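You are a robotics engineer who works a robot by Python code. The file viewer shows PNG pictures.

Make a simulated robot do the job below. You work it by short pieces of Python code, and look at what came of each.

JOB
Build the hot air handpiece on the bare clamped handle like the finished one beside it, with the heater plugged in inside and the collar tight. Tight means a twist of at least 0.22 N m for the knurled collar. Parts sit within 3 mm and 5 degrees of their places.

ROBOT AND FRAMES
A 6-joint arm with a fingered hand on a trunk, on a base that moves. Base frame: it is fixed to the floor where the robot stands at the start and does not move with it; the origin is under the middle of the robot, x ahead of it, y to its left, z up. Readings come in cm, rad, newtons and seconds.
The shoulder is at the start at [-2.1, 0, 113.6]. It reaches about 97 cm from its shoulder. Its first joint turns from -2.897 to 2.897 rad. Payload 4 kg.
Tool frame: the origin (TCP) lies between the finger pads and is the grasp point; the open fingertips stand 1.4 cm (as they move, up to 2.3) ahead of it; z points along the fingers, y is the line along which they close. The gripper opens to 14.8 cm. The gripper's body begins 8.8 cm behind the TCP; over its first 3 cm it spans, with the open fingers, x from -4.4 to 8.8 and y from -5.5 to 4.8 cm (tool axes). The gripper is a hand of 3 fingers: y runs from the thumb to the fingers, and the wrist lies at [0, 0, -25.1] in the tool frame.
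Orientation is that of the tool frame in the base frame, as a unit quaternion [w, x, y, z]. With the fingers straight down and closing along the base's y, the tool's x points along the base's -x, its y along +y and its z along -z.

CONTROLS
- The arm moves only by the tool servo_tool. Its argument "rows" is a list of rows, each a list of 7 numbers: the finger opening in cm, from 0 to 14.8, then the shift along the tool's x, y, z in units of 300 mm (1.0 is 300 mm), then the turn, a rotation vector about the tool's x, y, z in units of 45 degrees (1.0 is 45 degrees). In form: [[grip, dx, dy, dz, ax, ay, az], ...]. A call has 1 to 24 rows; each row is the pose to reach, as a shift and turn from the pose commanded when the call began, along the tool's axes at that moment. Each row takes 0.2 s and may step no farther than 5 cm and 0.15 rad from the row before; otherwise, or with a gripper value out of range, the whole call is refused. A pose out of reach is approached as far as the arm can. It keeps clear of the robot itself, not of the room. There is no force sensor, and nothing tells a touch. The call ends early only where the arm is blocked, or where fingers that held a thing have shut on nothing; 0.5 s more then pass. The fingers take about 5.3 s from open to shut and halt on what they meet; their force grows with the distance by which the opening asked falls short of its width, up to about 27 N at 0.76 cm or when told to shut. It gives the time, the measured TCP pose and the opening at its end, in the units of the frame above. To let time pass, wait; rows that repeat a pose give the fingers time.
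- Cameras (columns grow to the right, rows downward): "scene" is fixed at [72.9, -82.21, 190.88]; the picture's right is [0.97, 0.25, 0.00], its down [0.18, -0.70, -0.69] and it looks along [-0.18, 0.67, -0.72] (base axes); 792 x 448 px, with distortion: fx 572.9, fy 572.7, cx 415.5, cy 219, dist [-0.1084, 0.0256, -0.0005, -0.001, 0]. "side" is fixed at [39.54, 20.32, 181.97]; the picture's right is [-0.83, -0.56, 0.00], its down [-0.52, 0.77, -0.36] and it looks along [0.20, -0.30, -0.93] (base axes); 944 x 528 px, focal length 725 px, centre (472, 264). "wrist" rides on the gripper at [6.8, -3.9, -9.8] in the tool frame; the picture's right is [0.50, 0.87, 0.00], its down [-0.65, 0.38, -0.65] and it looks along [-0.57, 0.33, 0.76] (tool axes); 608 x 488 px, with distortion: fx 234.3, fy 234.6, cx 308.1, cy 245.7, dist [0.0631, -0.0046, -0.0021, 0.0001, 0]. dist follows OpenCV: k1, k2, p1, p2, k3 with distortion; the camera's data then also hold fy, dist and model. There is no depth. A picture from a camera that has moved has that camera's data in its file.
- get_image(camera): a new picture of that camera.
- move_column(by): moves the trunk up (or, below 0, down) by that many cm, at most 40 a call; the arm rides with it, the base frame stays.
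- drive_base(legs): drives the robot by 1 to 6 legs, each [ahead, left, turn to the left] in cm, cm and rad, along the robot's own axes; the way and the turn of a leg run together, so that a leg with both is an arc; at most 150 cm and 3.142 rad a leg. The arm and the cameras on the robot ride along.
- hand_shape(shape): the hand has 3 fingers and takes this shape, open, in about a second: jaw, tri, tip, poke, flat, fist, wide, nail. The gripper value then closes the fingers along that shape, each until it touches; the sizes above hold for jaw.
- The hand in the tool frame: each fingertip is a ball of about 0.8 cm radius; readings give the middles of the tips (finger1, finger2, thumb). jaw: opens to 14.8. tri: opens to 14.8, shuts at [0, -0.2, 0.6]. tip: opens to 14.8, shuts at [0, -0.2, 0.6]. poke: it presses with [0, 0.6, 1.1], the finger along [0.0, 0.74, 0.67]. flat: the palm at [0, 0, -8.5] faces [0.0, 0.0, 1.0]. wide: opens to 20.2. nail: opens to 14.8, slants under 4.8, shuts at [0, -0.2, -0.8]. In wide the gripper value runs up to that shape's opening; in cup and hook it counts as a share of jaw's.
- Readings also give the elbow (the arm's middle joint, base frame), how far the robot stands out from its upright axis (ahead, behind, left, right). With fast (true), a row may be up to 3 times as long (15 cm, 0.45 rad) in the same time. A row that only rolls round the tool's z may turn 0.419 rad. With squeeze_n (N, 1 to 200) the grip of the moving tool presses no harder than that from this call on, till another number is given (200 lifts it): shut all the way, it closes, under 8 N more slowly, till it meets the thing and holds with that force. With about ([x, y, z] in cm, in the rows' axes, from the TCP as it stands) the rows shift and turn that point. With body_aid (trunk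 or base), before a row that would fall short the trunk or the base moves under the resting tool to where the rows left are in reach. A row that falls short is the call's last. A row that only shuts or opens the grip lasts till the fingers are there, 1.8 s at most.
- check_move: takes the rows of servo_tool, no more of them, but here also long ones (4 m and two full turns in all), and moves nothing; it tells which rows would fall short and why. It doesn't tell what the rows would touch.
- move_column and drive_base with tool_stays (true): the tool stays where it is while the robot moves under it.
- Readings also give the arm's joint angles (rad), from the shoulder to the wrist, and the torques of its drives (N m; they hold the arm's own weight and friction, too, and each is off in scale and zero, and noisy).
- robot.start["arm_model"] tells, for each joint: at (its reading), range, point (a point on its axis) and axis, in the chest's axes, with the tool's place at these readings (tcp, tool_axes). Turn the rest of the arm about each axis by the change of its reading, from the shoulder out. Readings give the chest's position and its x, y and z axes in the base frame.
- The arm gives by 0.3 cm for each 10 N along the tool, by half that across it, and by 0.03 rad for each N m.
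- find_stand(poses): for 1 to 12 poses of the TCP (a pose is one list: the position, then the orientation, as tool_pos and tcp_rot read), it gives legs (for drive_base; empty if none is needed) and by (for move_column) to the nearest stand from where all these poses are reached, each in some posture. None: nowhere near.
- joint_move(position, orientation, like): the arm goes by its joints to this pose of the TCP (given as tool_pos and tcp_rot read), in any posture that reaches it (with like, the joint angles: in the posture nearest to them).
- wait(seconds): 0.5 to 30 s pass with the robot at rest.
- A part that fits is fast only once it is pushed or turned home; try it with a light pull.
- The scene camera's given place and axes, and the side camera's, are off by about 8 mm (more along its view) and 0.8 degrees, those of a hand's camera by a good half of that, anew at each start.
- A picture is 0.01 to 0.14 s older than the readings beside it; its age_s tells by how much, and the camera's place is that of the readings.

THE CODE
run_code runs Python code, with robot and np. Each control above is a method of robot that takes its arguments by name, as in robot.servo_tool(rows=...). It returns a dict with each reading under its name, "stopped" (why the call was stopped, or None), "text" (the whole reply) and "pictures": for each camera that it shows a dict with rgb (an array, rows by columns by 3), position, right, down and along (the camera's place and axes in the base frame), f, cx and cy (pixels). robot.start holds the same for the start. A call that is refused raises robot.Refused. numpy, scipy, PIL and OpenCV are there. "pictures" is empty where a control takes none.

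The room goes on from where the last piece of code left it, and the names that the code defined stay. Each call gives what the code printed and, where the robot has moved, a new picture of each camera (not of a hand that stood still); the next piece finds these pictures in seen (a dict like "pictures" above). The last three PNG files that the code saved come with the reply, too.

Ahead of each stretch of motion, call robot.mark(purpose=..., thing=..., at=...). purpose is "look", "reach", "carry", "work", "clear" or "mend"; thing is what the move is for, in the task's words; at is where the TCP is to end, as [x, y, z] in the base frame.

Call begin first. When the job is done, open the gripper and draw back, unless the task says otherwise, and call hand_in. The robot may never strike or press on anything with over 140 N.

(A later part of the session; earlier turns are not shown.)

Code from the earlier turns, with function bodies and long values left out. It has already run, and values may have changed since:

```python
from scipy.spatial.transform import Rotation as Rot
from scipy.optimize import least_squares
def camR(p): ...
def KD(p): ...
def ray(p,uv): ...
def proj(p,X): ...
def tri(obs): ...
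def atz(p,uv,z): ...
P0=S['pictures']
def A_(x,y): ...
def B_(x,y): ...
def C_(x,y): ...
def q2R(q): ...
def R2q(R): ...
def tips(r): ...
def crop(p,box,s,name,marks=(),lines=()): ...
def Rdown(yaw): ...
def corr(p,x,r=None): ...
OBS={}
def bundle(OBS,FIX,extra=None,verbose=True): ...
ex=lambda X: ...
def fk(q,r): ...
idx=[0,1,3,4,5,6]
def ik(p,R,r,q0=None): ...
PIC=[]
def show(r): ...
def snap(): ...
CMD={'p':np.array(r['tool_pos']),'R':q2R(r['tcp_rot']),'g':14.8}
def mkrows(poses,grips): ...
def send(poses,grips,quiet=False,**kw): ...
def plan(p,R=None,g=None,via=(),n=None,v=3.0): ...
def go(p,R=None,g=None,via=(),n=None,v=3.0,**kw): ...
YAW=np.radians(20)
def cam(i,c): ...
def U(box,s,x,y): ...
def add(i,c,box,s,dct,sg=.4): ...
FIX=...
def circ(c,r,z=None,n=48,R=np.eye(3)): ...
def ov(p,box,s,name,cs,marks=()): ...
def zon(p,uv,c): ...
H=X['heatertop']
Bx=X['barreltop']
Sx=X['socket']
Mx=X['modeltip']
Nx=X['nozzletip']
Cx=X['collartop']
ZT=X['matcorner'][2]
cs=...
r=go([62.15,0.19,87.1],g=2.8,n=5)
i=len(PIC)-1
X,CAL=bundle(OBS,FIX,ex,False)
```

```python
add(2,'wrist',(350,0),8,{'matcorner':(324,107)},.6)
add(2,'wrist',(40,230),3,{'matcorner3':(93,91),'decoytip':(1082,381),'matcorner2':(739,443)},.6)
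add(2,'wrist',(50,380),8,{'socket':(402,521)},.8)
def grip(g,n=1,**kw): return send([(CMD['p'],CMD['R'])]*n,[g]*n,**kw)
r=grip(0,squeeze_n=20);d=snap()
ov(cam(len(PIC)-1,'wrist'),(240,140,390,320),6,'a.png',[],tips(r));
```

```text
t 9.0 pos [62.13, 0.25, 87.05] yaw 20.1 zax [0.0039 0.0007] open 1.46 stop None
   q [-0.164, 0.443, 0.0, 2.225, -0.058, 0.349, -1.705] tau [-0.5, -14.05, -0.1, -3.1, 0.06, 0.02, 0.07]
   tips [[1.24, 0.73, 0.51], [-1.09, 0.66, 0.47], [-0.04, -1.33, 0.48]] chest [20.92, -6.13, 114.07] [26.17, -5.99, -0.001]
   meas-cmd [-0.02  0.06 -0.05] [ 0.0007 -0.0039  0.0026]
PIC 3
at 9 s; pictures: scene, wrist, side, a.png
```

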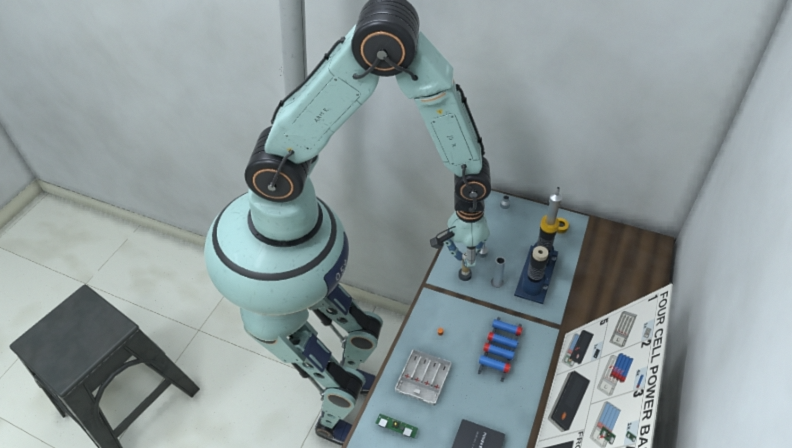

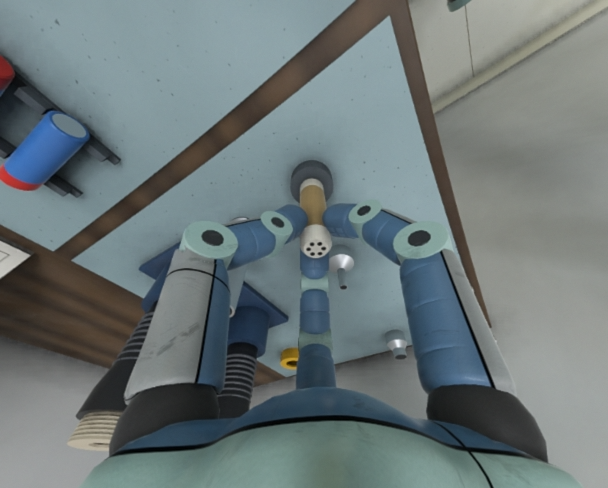

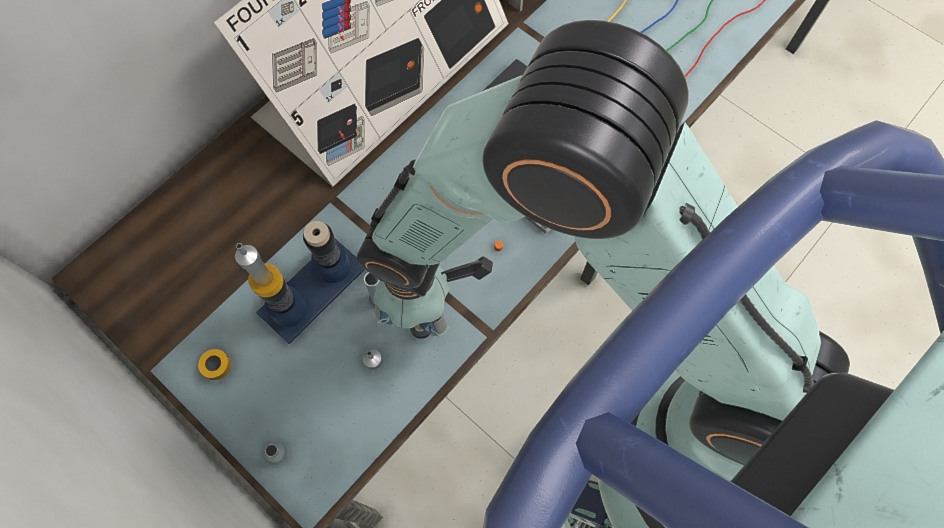

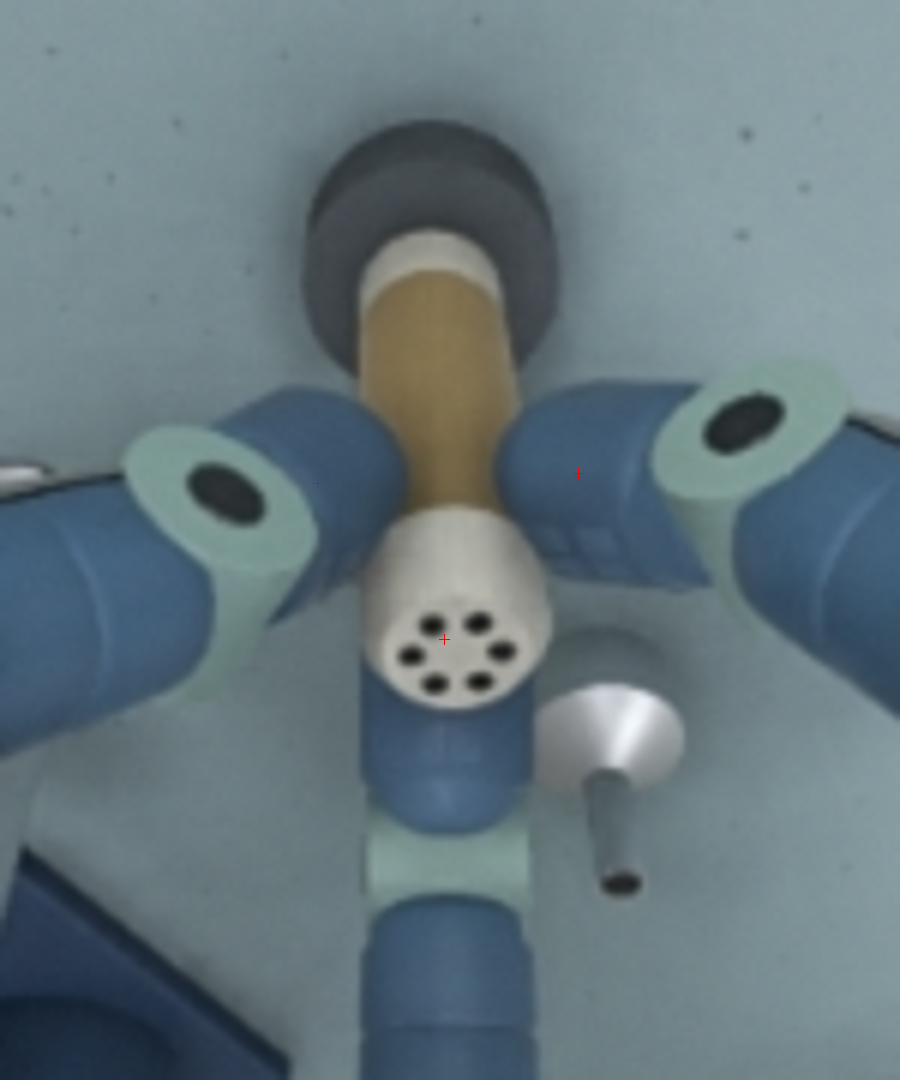

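```python
robot.mark(purpose='carry',thing='heater',at=[78.4,0.16,99.7])
r=go(CMD['p']+[0,0,7],n=5);d=snap();i=len(PIC)-1
ov(cam(i,'wrist'),(240,120,390,300),6,'a.png',[],[]);
ov(cam(i,'scene'),(430,200,520,290),10,'b.png',[],tips(r));
ov(cam(i,'side'),(370,260,470,360),9,'c.png',[],tips(r));
```

```text
t 10.5 pos [62.2, 0.3, 94.03] yaw 20.1 zax [ 0.0043 -0.0013] open 1.46 stop None
   q [-0.168, 0.269, 0.0, 2.213, -0.04, 0.534, -1.721] tau [-0.44, -12.08, -0.06, -4.56, 0.11, 0.05, 0.04]
   tips [[1.24, 0.73, 0.51], [-1.09, 0.66, 0.47], [-0.04, -1.33, 0.48]] chest [20.93, -6.13, 114.07] [26.17, -5.99, -0.001]
   meas-cmd [ 0.05  0.11 -0.07] [-0.0013 -0.0043  0.0026]
PIC 4
at 10 s; pictures: scene, wrist, side, a.png, b.png, c.png
```

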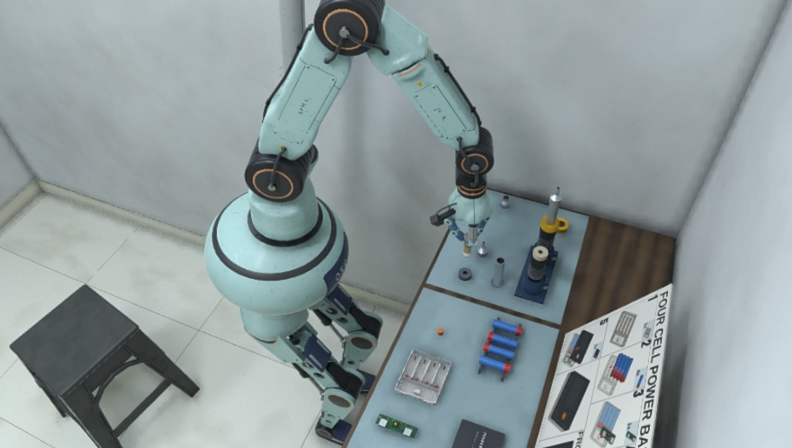

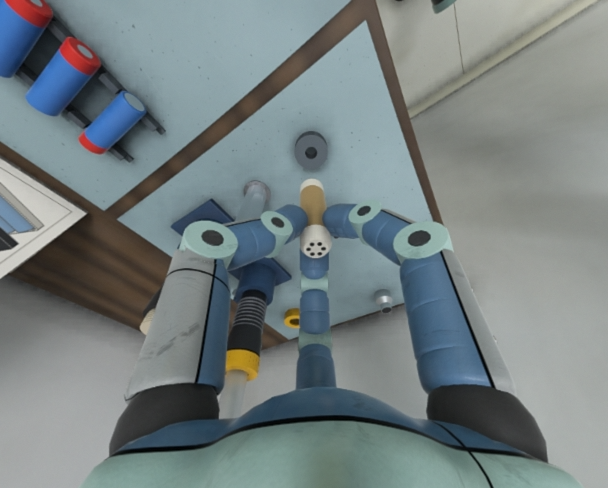

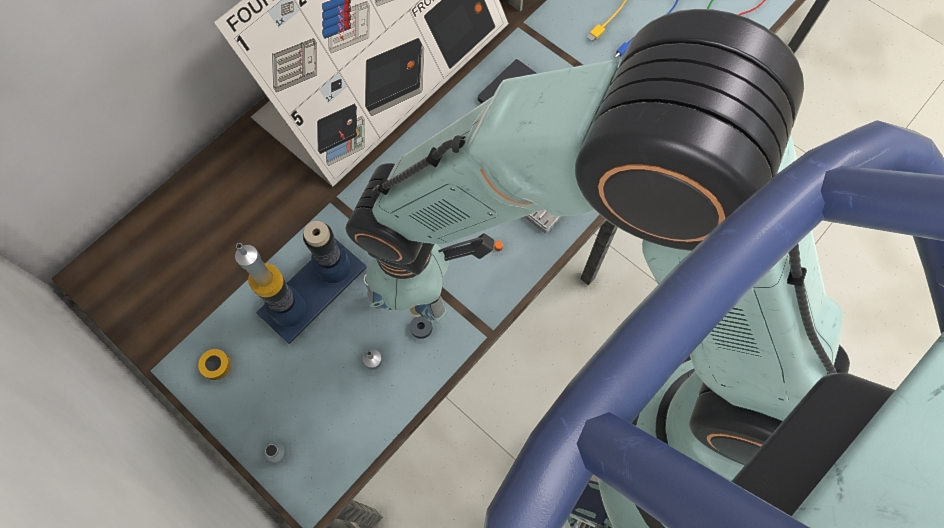

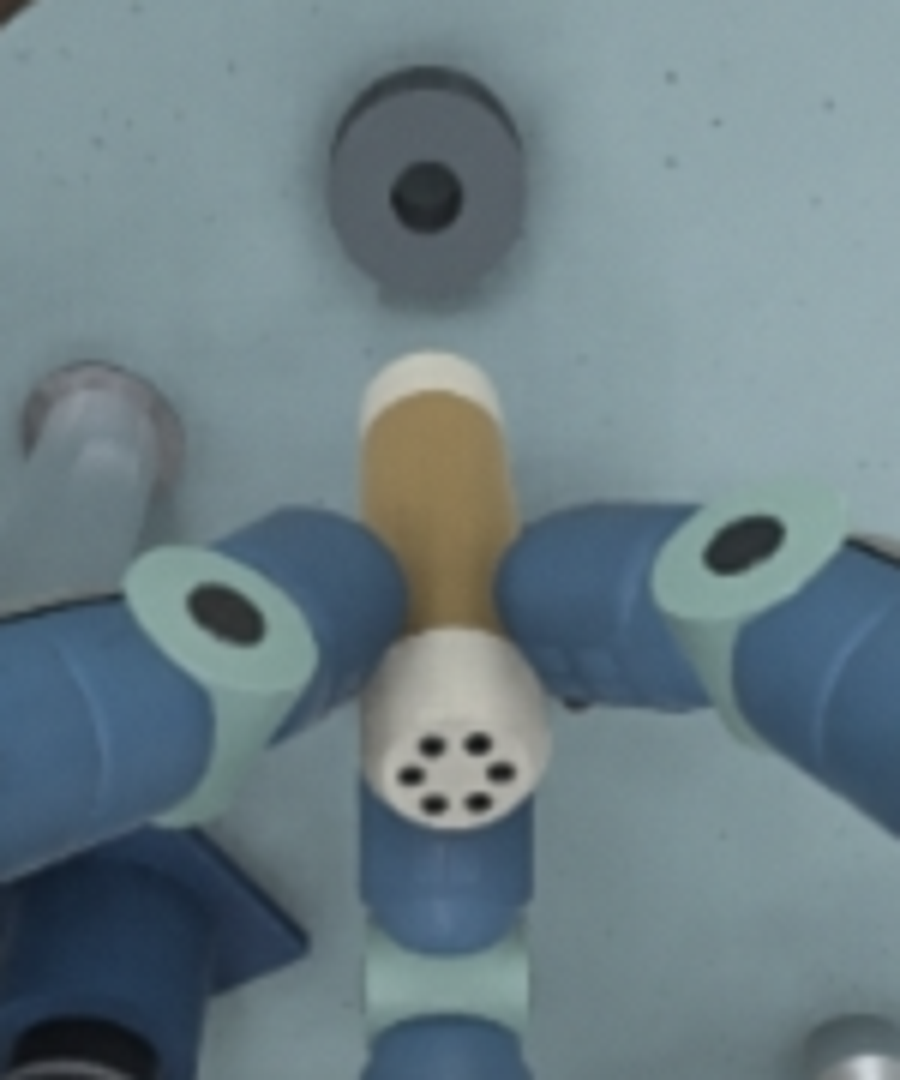

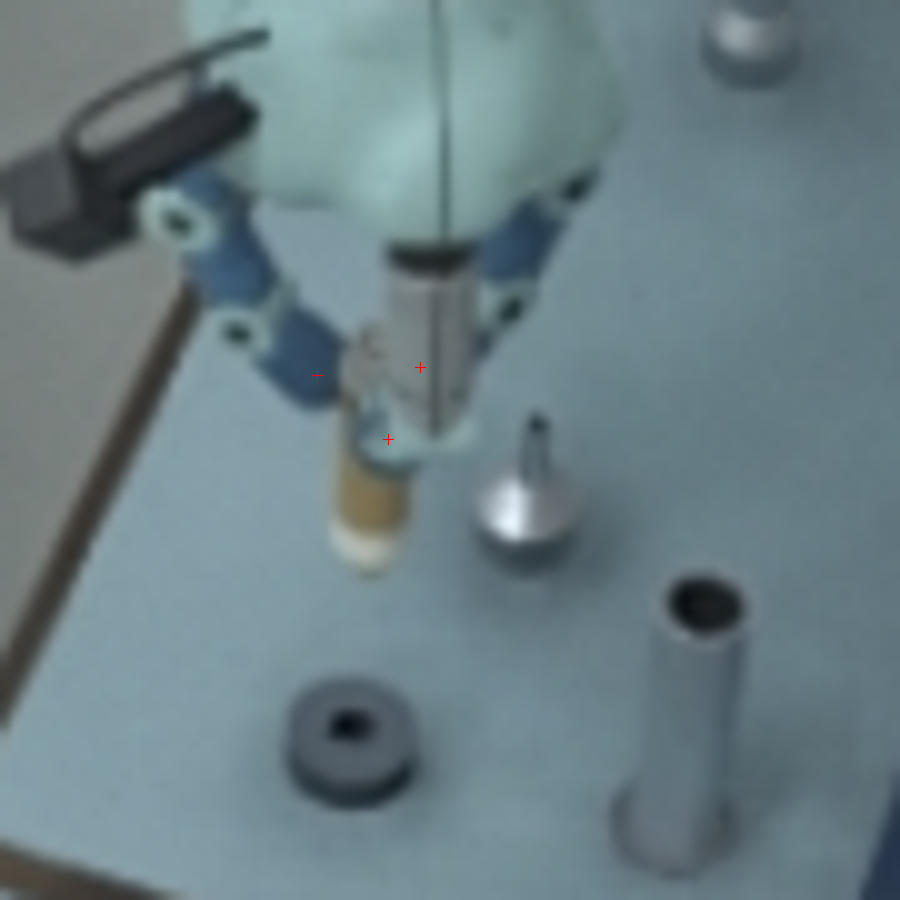

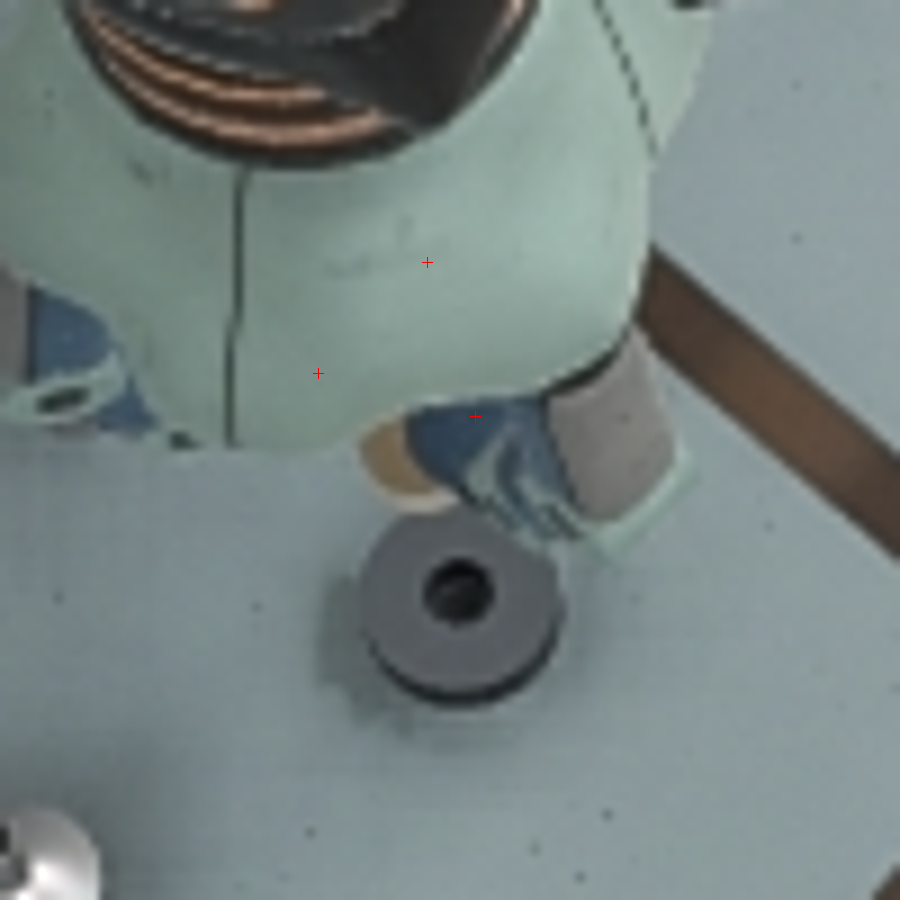

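```python
add(4,'wrist',(240,120),6,{'stand':(426.5,196.5)})
add(4,'scene',(430,200),10,{'stand':(350,725)},.5)
add(4,'side',(370,260),9,{'stand':(459,592)},.4)
FIX.append(('scene',PIC[4]['scene'],tips(PIC[4]['r'])[0],U((430,200),10,318,375),.8))
X,CAL=bundle(OBS,FIX,ex,False);print({k:np.round(v,2).tolist() for k,v in X.items()},CAL)
off=X['stand']-PIC[3]['r']['tool_pos'];print(off)
tgt=X['socket']-off;print(tgt)
r=go(tgt+[-.03,-.06,2.6],via=[[63,0.2,103],[76,0,105]],n=11);d=snap();i=len(PIC)-1
Sx=X['socket'];cs=[circ(Sx,1.7),circ(Sx,.52)]
ov(cam(i,'wrist'),(250,120,380,280),7,'a.png',cs,[]);
ov(cam(i,'scene'),(500,190,590,280),10,'b.png',cs,tips(r));
ov(cam(i,'side'),(270,170,370,270),9,'c.png',cs,tips(r));
```

```text
{'socket': [78.39, 0.15, 93.87], 'modeltip': [79.61, 9.03, 105.21], 'barreltop': [70.08, 0.08, 88.51], 'heatertop': [62.25, 0.34, 87.86], 'nozzletip': [65.16, 8.13, 84.26], 'decoytip': [68.25, 25.82, 83.18], 'collartop': [83.29, 21.27, 81.46], 'platecorner': [74.59, -2.74, 80.43], 'matcorner': [53.56, -3.9, 80.09], 'matcorner2': [90.43, 27.13, 80.08], 'matcorner3': [85.66, -8.14, 80.1], 'orange': [59.98, -16.56, 81.0], 'stand': [62.24, 0.28, 81.17]} {'side': array([ 0.07401528,  0.17494539, -0.00342398, -0.00145653,  0.00306611,
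        0.00130318]), 'scene': array([-0.04459066,  0.47398499, -0.04370521,  0.02371542,  0.0066103 ,
       -0.01638674]), 'wrist': array([-4.01133204e-01,  1.59445460e-01, -5.46305813e-01, -1.54963473e-03,
       -4.89520463e-04, -5.30329562e-03])}
[ 0.11332242  0.0347267  -5.87565402]
[78.273965    0.11741618 99.74613988]
t 13.2 pos [78.36, 0.05, 102.38] yaw 20.1 zax [0.002  0.0003] open 1.47 stop None
   q [-0.115, 0.456, 0.0, 1.567, -0.016, 0.995, -1.798] tau [-0.85, -17.0, -0.04, -6.48, -0.02, -0.08, 0.12]
   tips [[1.24, 0.73, 0.51], [-1.09, 0.66, 0.47], [-0.04, -1.33, 0.48]] chest [20.91, -6.14, 114.07] [26.17, -5.99, -0.001]
   meas-cmd [ 0.12 -0.01  0.03] [ 0.0003 -0.002   0.0026]
PIC 5
at 13 s; pictures: scene, wrist, side, a.png, b.png, c.png
```

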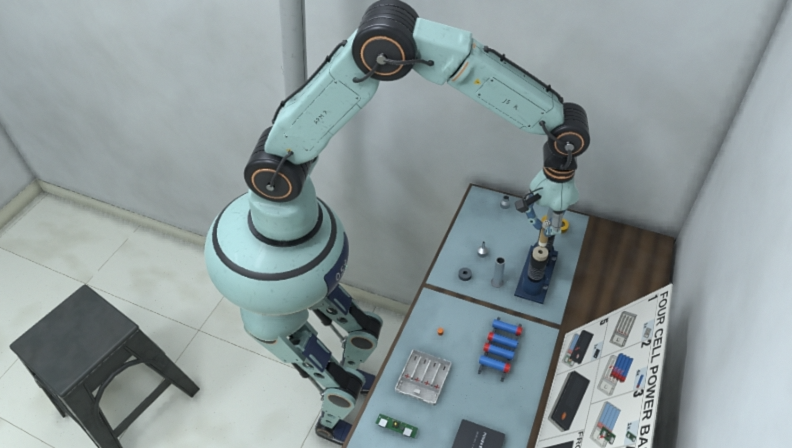

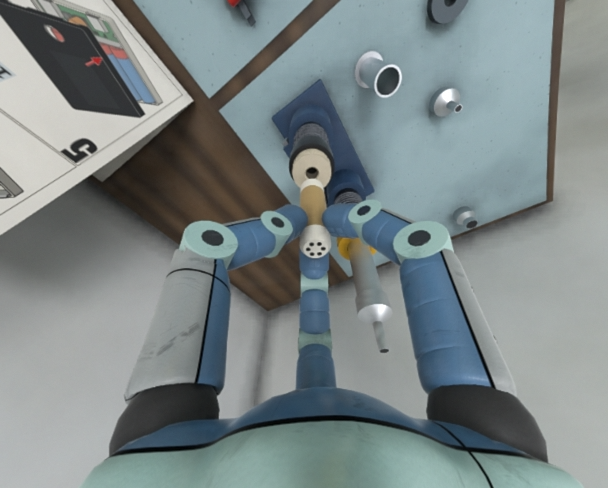

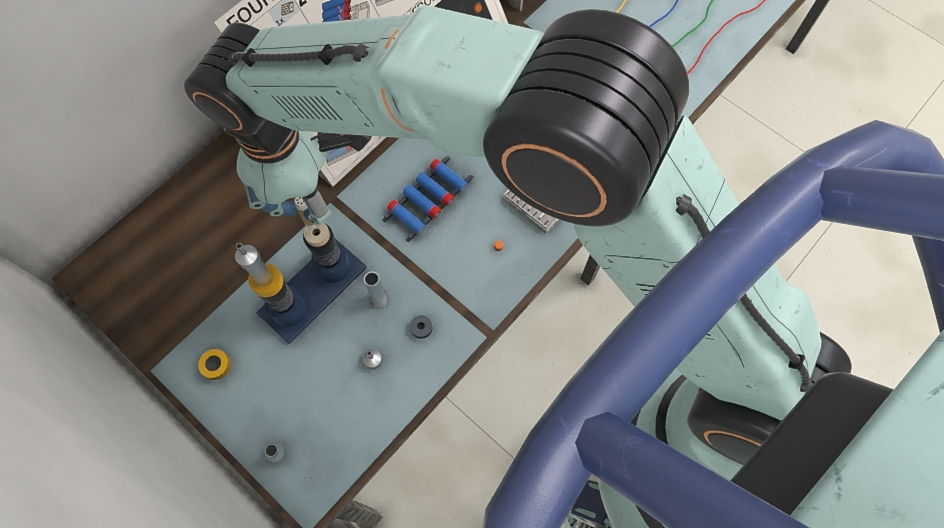

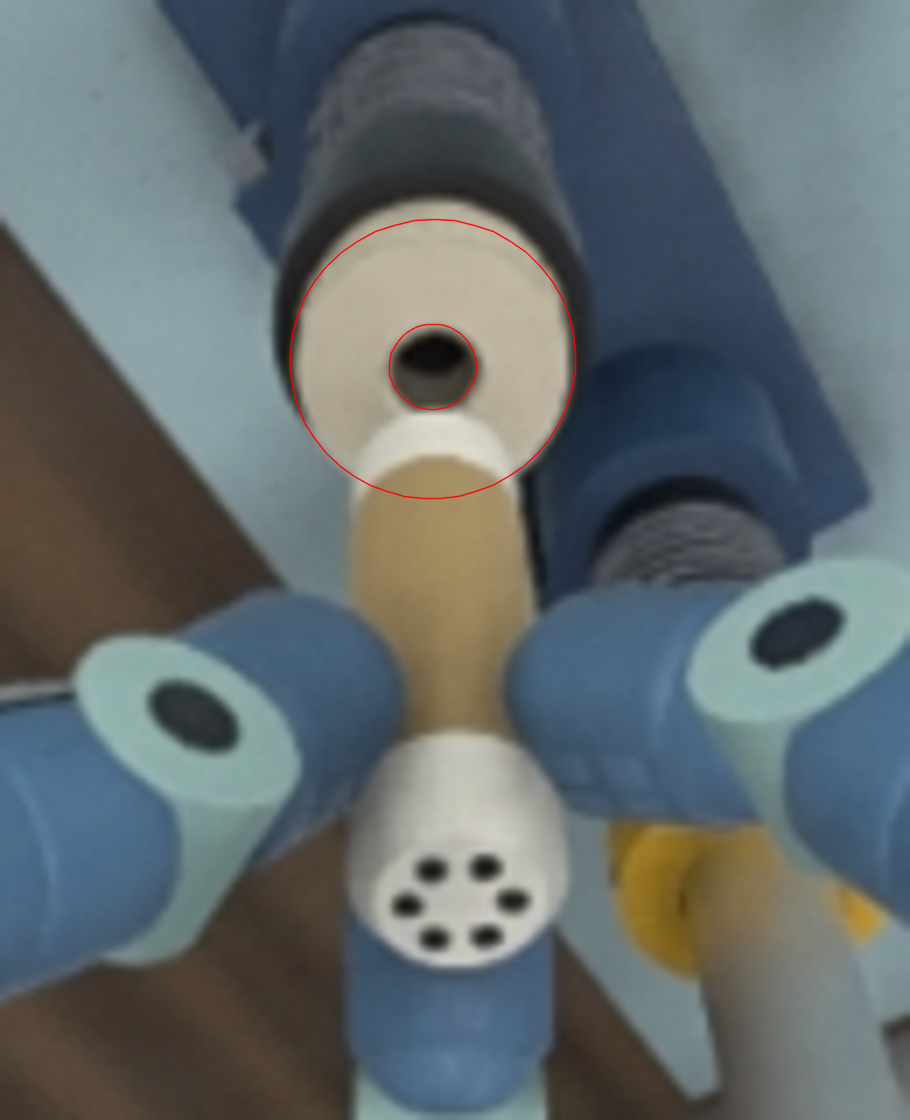

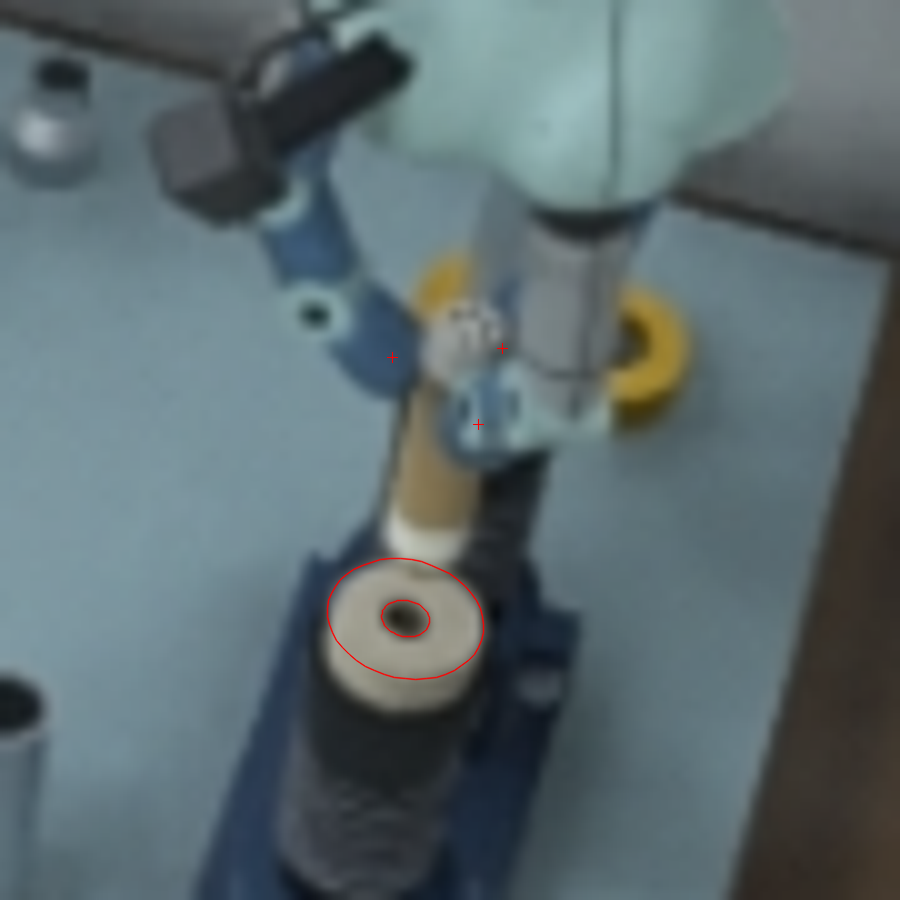

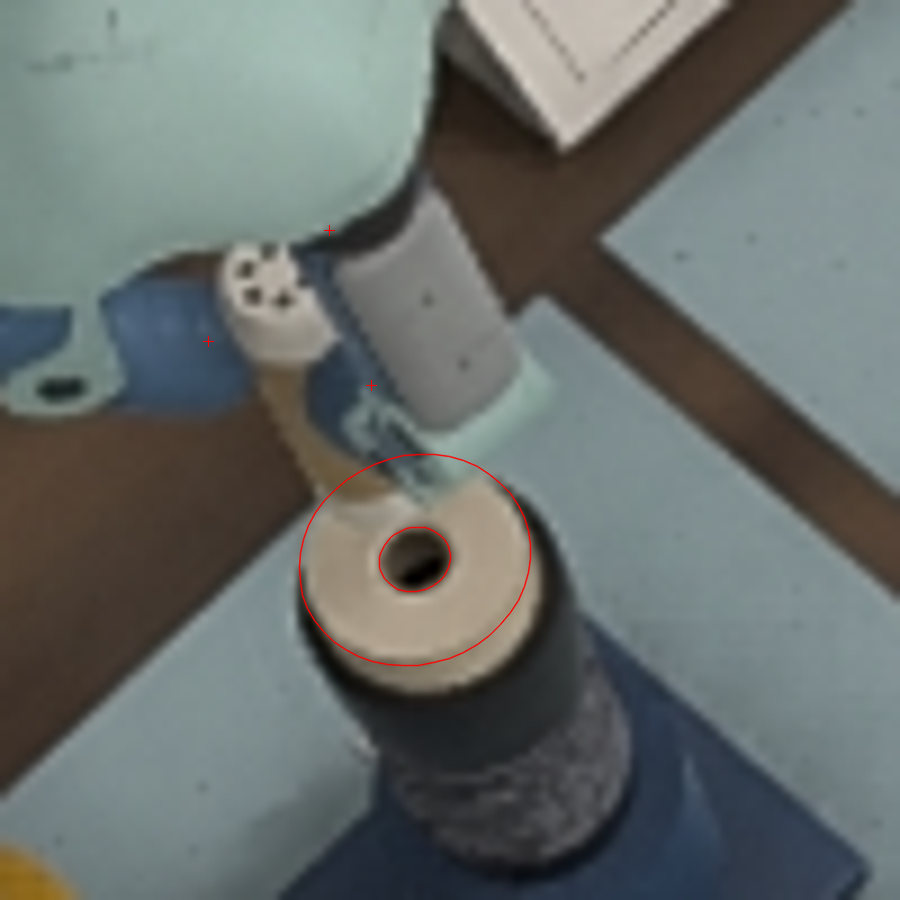

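```python
add(5,'wrist',(250,120),7,{'socket':(435,370)})
Htop,e=tri([(cam(5,'wrist'),U((250,120),7,459.5,903)),(cam(5,'side'),U((270,170),9,274,275)),(cam(5,'scene'),U((500,190),10,474,322))]);print(Htop,e)
allX=np.array(list(X.values()))
crop(PIC[5]['wrist'],(200,0,500,240),4,'a.png',proj(cam(5,'wrist'),allX));
crop(PIC[5]['wrist'],(330,220,410,370),7,'b.png',proj(cam(5,'wrist'),allX));
# silhouette fit helper: distance of edge rays from a cylinder axis, rim points to a circle
def raydist(p,uv,c,a):
    o,d=ray(p,uv);n=np.cross(d,a);return abs((o-c)@n)/np.linalg.norm(n)
def rimdist(p,uv,c,a):
    o,d=ray(p,uv);P=o+d*((c-o)@a)/(d@a);return np.linalg.norm(P-c)
# heater in stand (upright) gives heights of its rims
H=X['heatertop'];ez=np.array([0,0,1.])
for xy in [(358,290),(507,290),(350,590),(538,590)]: print('r',raydist(cam(2,'wrist'),U((240,140),6,*xy),H,ez))
for xy in [(433,217),(433,257),(438,488)]:
    print([ (z,round(rimdist(cam(2,'wrist'),U((240,140),6,*xy),np.r_[H[:2],z],ez),2)) for z in (81,81.17,81.4,82,82.2,86.4,86.6,86.8)])
```

```text
[ 78.34406873   0.19110939 103.43820509] [array([-0.8, -0.3]), array([-0.5, -0. ]), array([-0.4, -0.1])]
r 0.910985892659295
r 0.925826017693702
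r 0.8207551137876521
r 0.9149149023477411
[(81, np.float64(0.81)), (81.17, np.float64(0.89)), (81.4, np.float64(1.0)), (82, np.float64(1.27)), (82.2, np.float64(1.36)), (86.4, np.float64(3.26)), (86.6, np.float64(3.35)), (86.8, np.float64(3.44))]
[(81, np.float64(0.3)), (81.17, np.float64(0.38)), (81.4, np.float64(0.49)), (82, np.float64(0.78)), (82.2, np.float64(0.88)), (86.4, np.float64(2.91)), (86.6, np.float64(3.01)), (86.8, np.float64(3.11))]
[(81, np.float64(3.16)), (81.17, np.float64(3.04)), (81.4, np.float64(2.88)), (82, np.float64(2.47)), (82.2, np.float64(2.33)), (86.4, np.float64(0.6)), (86.6, np.float64(0.74)), (86.8, np.float64(0.88))]
at 13 s; pictures: a.png, b.png
```

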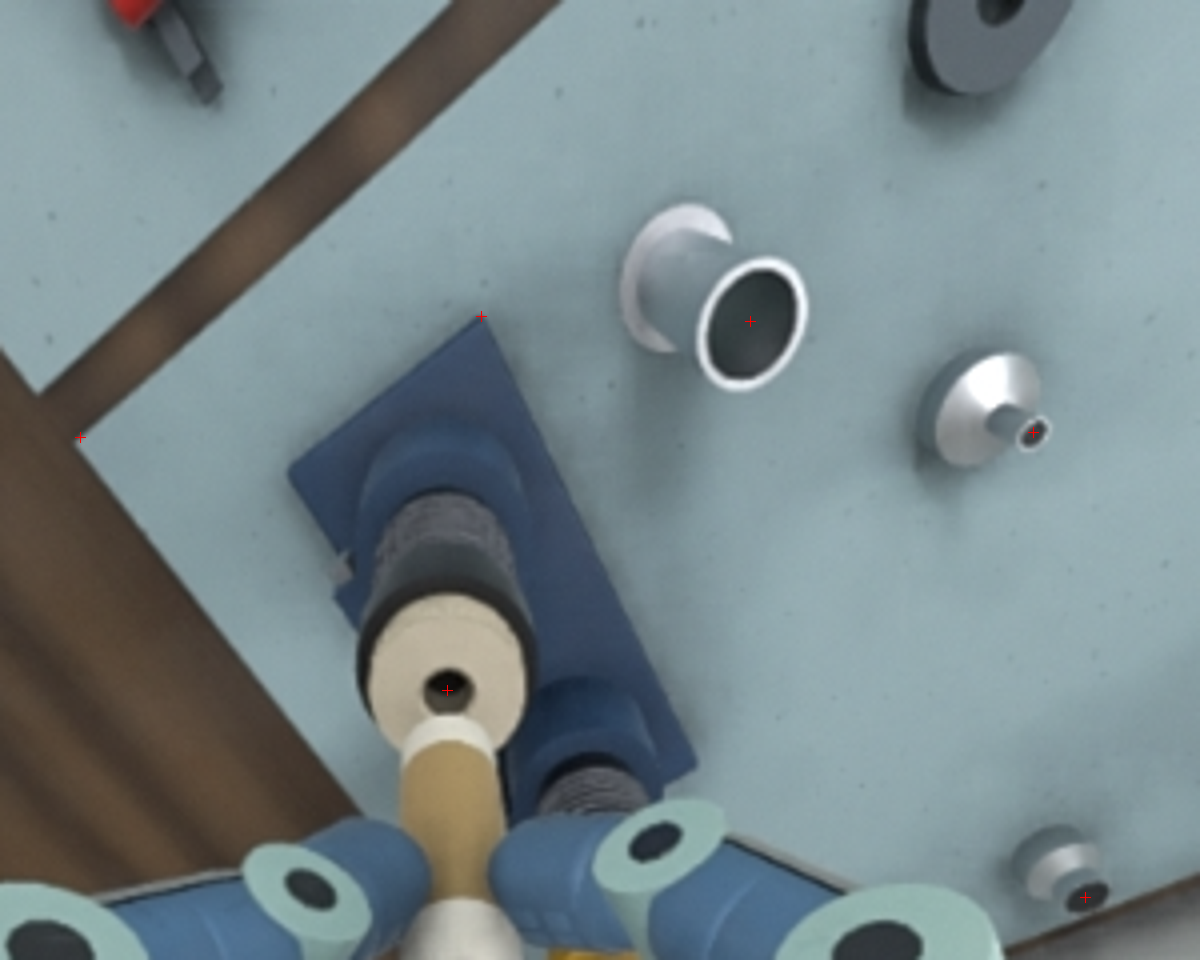

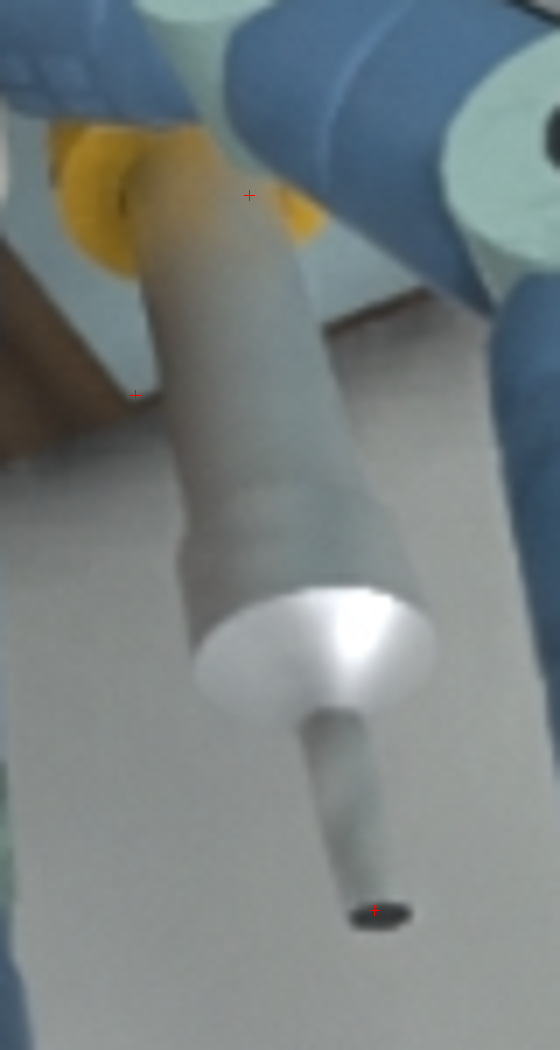

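```python
add(5,'wrist',(200,0),4,{'barreltop':(752,323),'nozzletip':(1034,433),'decoytip':(1088,897),'platecorner':(482,319),'matcorner3':(76,441)},.5)
add(5,'wrist',(330,220),7,{'modeltip':(380,915),'matcorner2':(136,402)},.6)
X,CAL=bundle(OBS,FIX,ex,True)
H=X['heatertop']
Htop,e=tri([(cam(5,'wrist'),U((250,120),7,459.5,903)),(cam(5,'side'),U((270,170),9,274,275)),(cam(5,'scene'),U((500,190),10,474,322))]);print(Htop,e)
L=H[2]-X['stand'][2];print('L',L)
def fitbot(p,uvs,z,r,c0):
    o=least_squares(lambda v:[rimdist(p,u,np.r_[v,z],ez)-r for u in uvs],c0[:2]);return np.r_[o.x,z],o.fun
print(fitbot(cam(2,'wrist'),[U((240,140),6,*a) for a in [(433,217),(380,238),(487,238),(362,270),(504,270)]],X['stand'][2],.88,H))
Hb,e=fitbot(cam(5,'wrist'),[U((250,120),7,*a) for a in [(433,410),(375,434),(492,434),(352,480),(516,480)]],Htop[2]-L,.88,Htop);print(Hb,e,Hb-X['socket'],Htop-Hb)
a=(Htop-Hb)/L
cs=[circ(Hb,.88),circ(Hb+a,.88),circ(Htop-a*1.05,.88),circ(Htop,.7),circ(Hb-.9*a,.4)]
ov(cam(5,'wrist'),(280,150,350,270),9,'a.png',cs,[]);
ov(cam(5,'scene'),(520,210,570,270),16,'b.png',cs);
ov(cam(5,'side'),(280,190,340,250),16,'c.png',cs);
```

```text
cost 35.803193272636896 170
side [ 0.3179  0.2896 -0.0649 -0.0024  0.006   0.0026]
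scene [-0.0665  0.3241 -0.153   0.025   0.0064 -0.0146]
wrist [-0.3948  0.1559 -0.4779 -0.001  -0.0006 -0.0039]
socket [78.42  0.23 93.84] [0.07 0.09 0.12] [[0.1, 0.2], [0.0, 0.1], [0.1, 0.2], [0.1, 0.1], [-0.1, -0.0]]
modeltip [ 79.6    9.12 105.21] [0.08 0.11 0.12] [[-0.1, -0.0], [-0.3, 0.1], [-0.1, 0.0]]
barreltop [70.11  0.14 88.47] [0.07 0.08 0.14] [[0.1, 0.1], [0.1, -0.1], [0.4, 0.1], [-0.2, 0.1], [-0.1, -0.0]]
heatertop [62.28  0.38 87.81] [0.07 0.08 0.12] [[-0.5, 0.2], [0.6, -0.0], [0.6, 0.3], [0.3, -0.7], [-0.3, 0.3]]
nozzletip [65.18  8.18 84.21] [0.07 0.08 0.12] [[0.1, 0.3], [0.0, -0.0], [0.1, 0.1], [-0.2, -0.3], [0.2, -0.4], [-0.2, 0.4], [-0.1, 0.0]]
decoytip [68.24 25.89 83.12] [0.07 0.12 0.14] [[0.5, 0.2], [0.1, 0.1], [0.4, 0.0], [-0.0, -0.0], [-0.1, 0.4], [-0.4, 0.1]]
collartop [83.35 21.39 81.38] [0.11 0.13 0.16] [[0.0, 0.0], [-0.1, 0.1], [0.3, -0.0], [-0.4, 0.3], [0.0, 0.0]]
platecorner [74.66 -2.66 80.35] [0.08 0.09 0.15] [[-0.0, 0.4], [0.1, -0.4], [-0.3, 0.2], [-0.3, -0.1], [0.1, 0.0], [-0.1, -0.2]]
matcorner [53.6  -3.87 80.02] [0.07 0.08 0.14] [[-0.3, -0.5], [-0.3, -0.4], [-0.6, -0.4], [0.1, -0.1], [0.3, -1.4], [0.0, 1.1]]
matcorner2 [90.51 27.3  80.01] [0.11 0.14 0.14] [[-0.3, -0.5], [-0.4, -0.4], [0.7, -0.0], [0.2, 0.1], [-0.1, -0.7]]
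matcorner3 [85.82 -8.08 80.03] [0.1  0.09 0.14] [[0.1, -0.2], [0.5, 0.6], [-0.3, -0.1], [-0.7, 0.3], [0.6, 0.2], [-0.1, 0.1], [0.6, -0.3]]
orange [ 60.04 -16.53  80.95] [0.09 0.09 0.16] [[-0.2, 0.2], [-0.4, 0.1], [-0.2, 0.5], [-0.2, -0.1]]
stand [62.29  0.33 81.1 ] [0.08 0.09 0.17] [[0.2, 0.2], [0.3, 0.5], [0.2, -0.1]]
[ 78.36998365   0.25270594 103.41198706] [array([-0.6,  0.2]), array([-0.5, -0.1]), array([-0.4,  0.1])]
L 6.70549015977322
(array([62.25921036,  0.37329856, 81.10396448]), array([-0.01457011,  0.00463763,  0.00607699,  0.01855551,  0.01733294]))
[78.48180304  0.2406651  96.7064969 ] [ 0.00937587 -0.00105658 -0.01093564 -0.00637032  0.00066747] [0.06280119 0.01504585 2.86852128] [-0.11181939  0.01204083  6.70549016]
at 13 s; pictures: a.png, b.png, c.png
```

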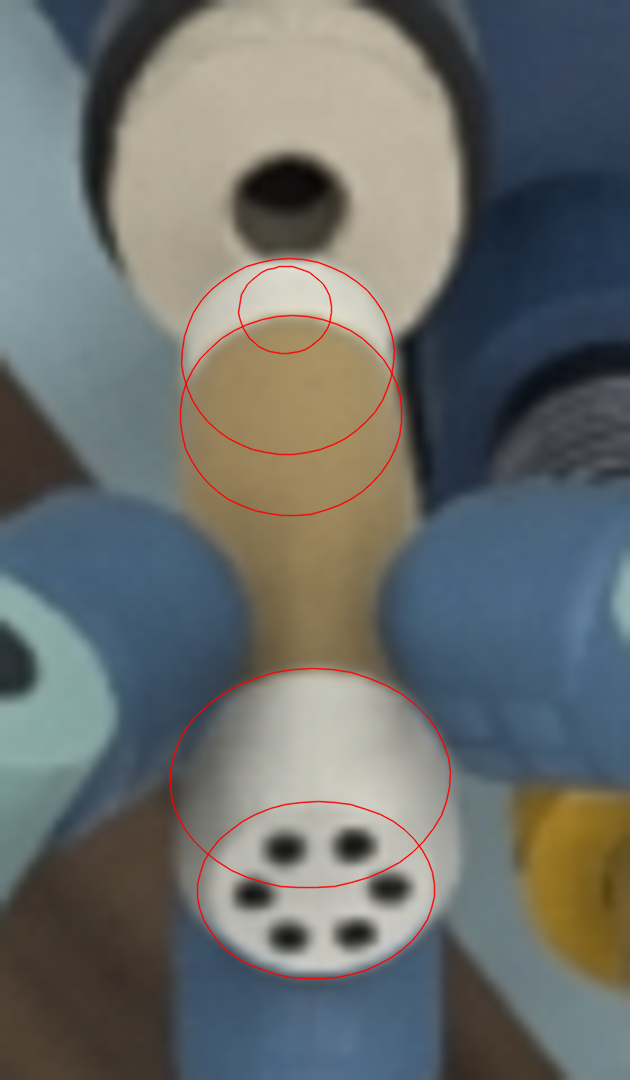

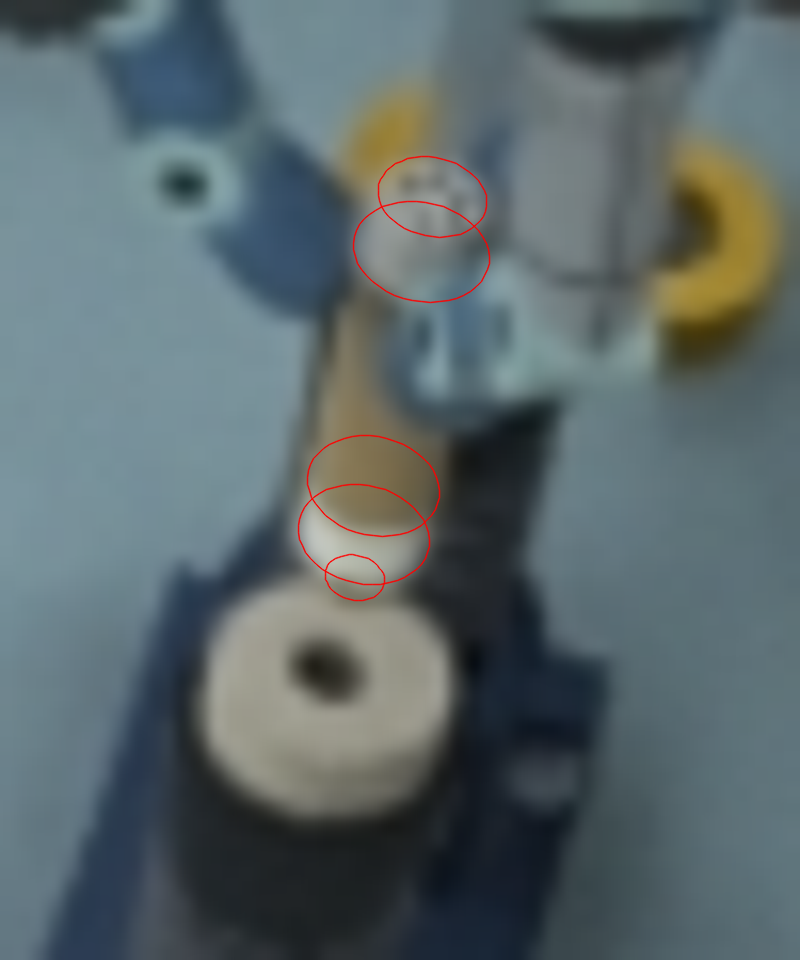

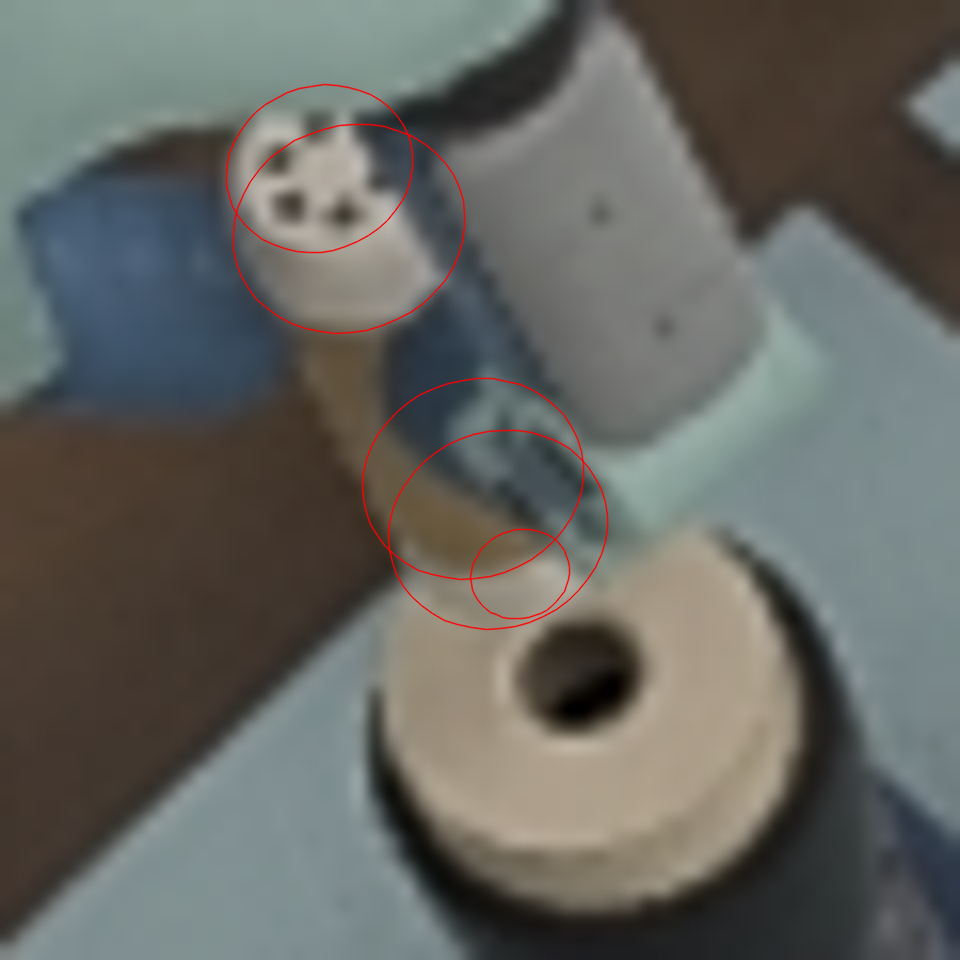

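```python
def jac(r):
    q=np.array(r['joint angles']);p,R=fk(q,r);J=[]
    for i in idx:
        q2=q.copy();q2[i]+=1e-4;p2,R2=fk(q2,r)
        J.append(np.r_[(p2-p)/100,Rot.from_matrix(R2@R.T).as_rotvec()]/1e-4)
    return np.array(J).T
def force(r,r0):
    dt=(np.array(r['joint torques'])-np.array(r0['joint torques']))[idx]
    return np.round(np.linalg.lstsq(jac(r)[:3].T,dt,rcond=None)[0],1)
rfree=r
robot.mark(purpose='work',thing='heater',at=[78.38,0.04,99.5])
Rh=Rot.from_rotvec([0,0.014,0]).as_matrix()@Rdown(YAW)
r=go([78.30,0.04,99.8],Rh,via=[[78.30,0.04,101.2]],n=7);print(force(r,rfree));d=snap();i=len(PIC)-1
Sx=X['socket'];cs=[circ(Sx,1.7),circ(Sx,.88),circ(Sx,.7,Sx[2]+L)]
ov(cam(i,'wrist'),(270,140,360,270),8,'a.png',cs,[]);
ov(cam(i,'scene'),(515,215,570,275),14,'b.png',cs);
ov(cam(i,'side'),(280,195,345,260),13,'c.png',cs);
```

```text
t 14.9 pos [78.18, -0.01, 99.98] yaw 20.1 zax [-0.0098 -0.0017] open 1.5 stop None
   q [-0.115, 0.496, 0.0, 1.571, -0.017, 0.965, -1.798] tau [-0.56, -14.01, -0.05, -4.08, -0.13, 0.07, 0.1]
   tips [[1.24, 0.73, 0.51], [-1.09, 0.66, 0.47], [-0.04, -1.33, 0.48]] chest [20.75, -6.02, 114.01] [26.17, -5.99, -0.001]
   meas-cmd [-0.12 -0.05  0.18] [-0.0017 -0.0042  0.0026]
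[-1.5 -0.6 -5.2]
PIC 6
at 15 s; pictures: scene, wrist, side, a.png, b.png, c.png
```

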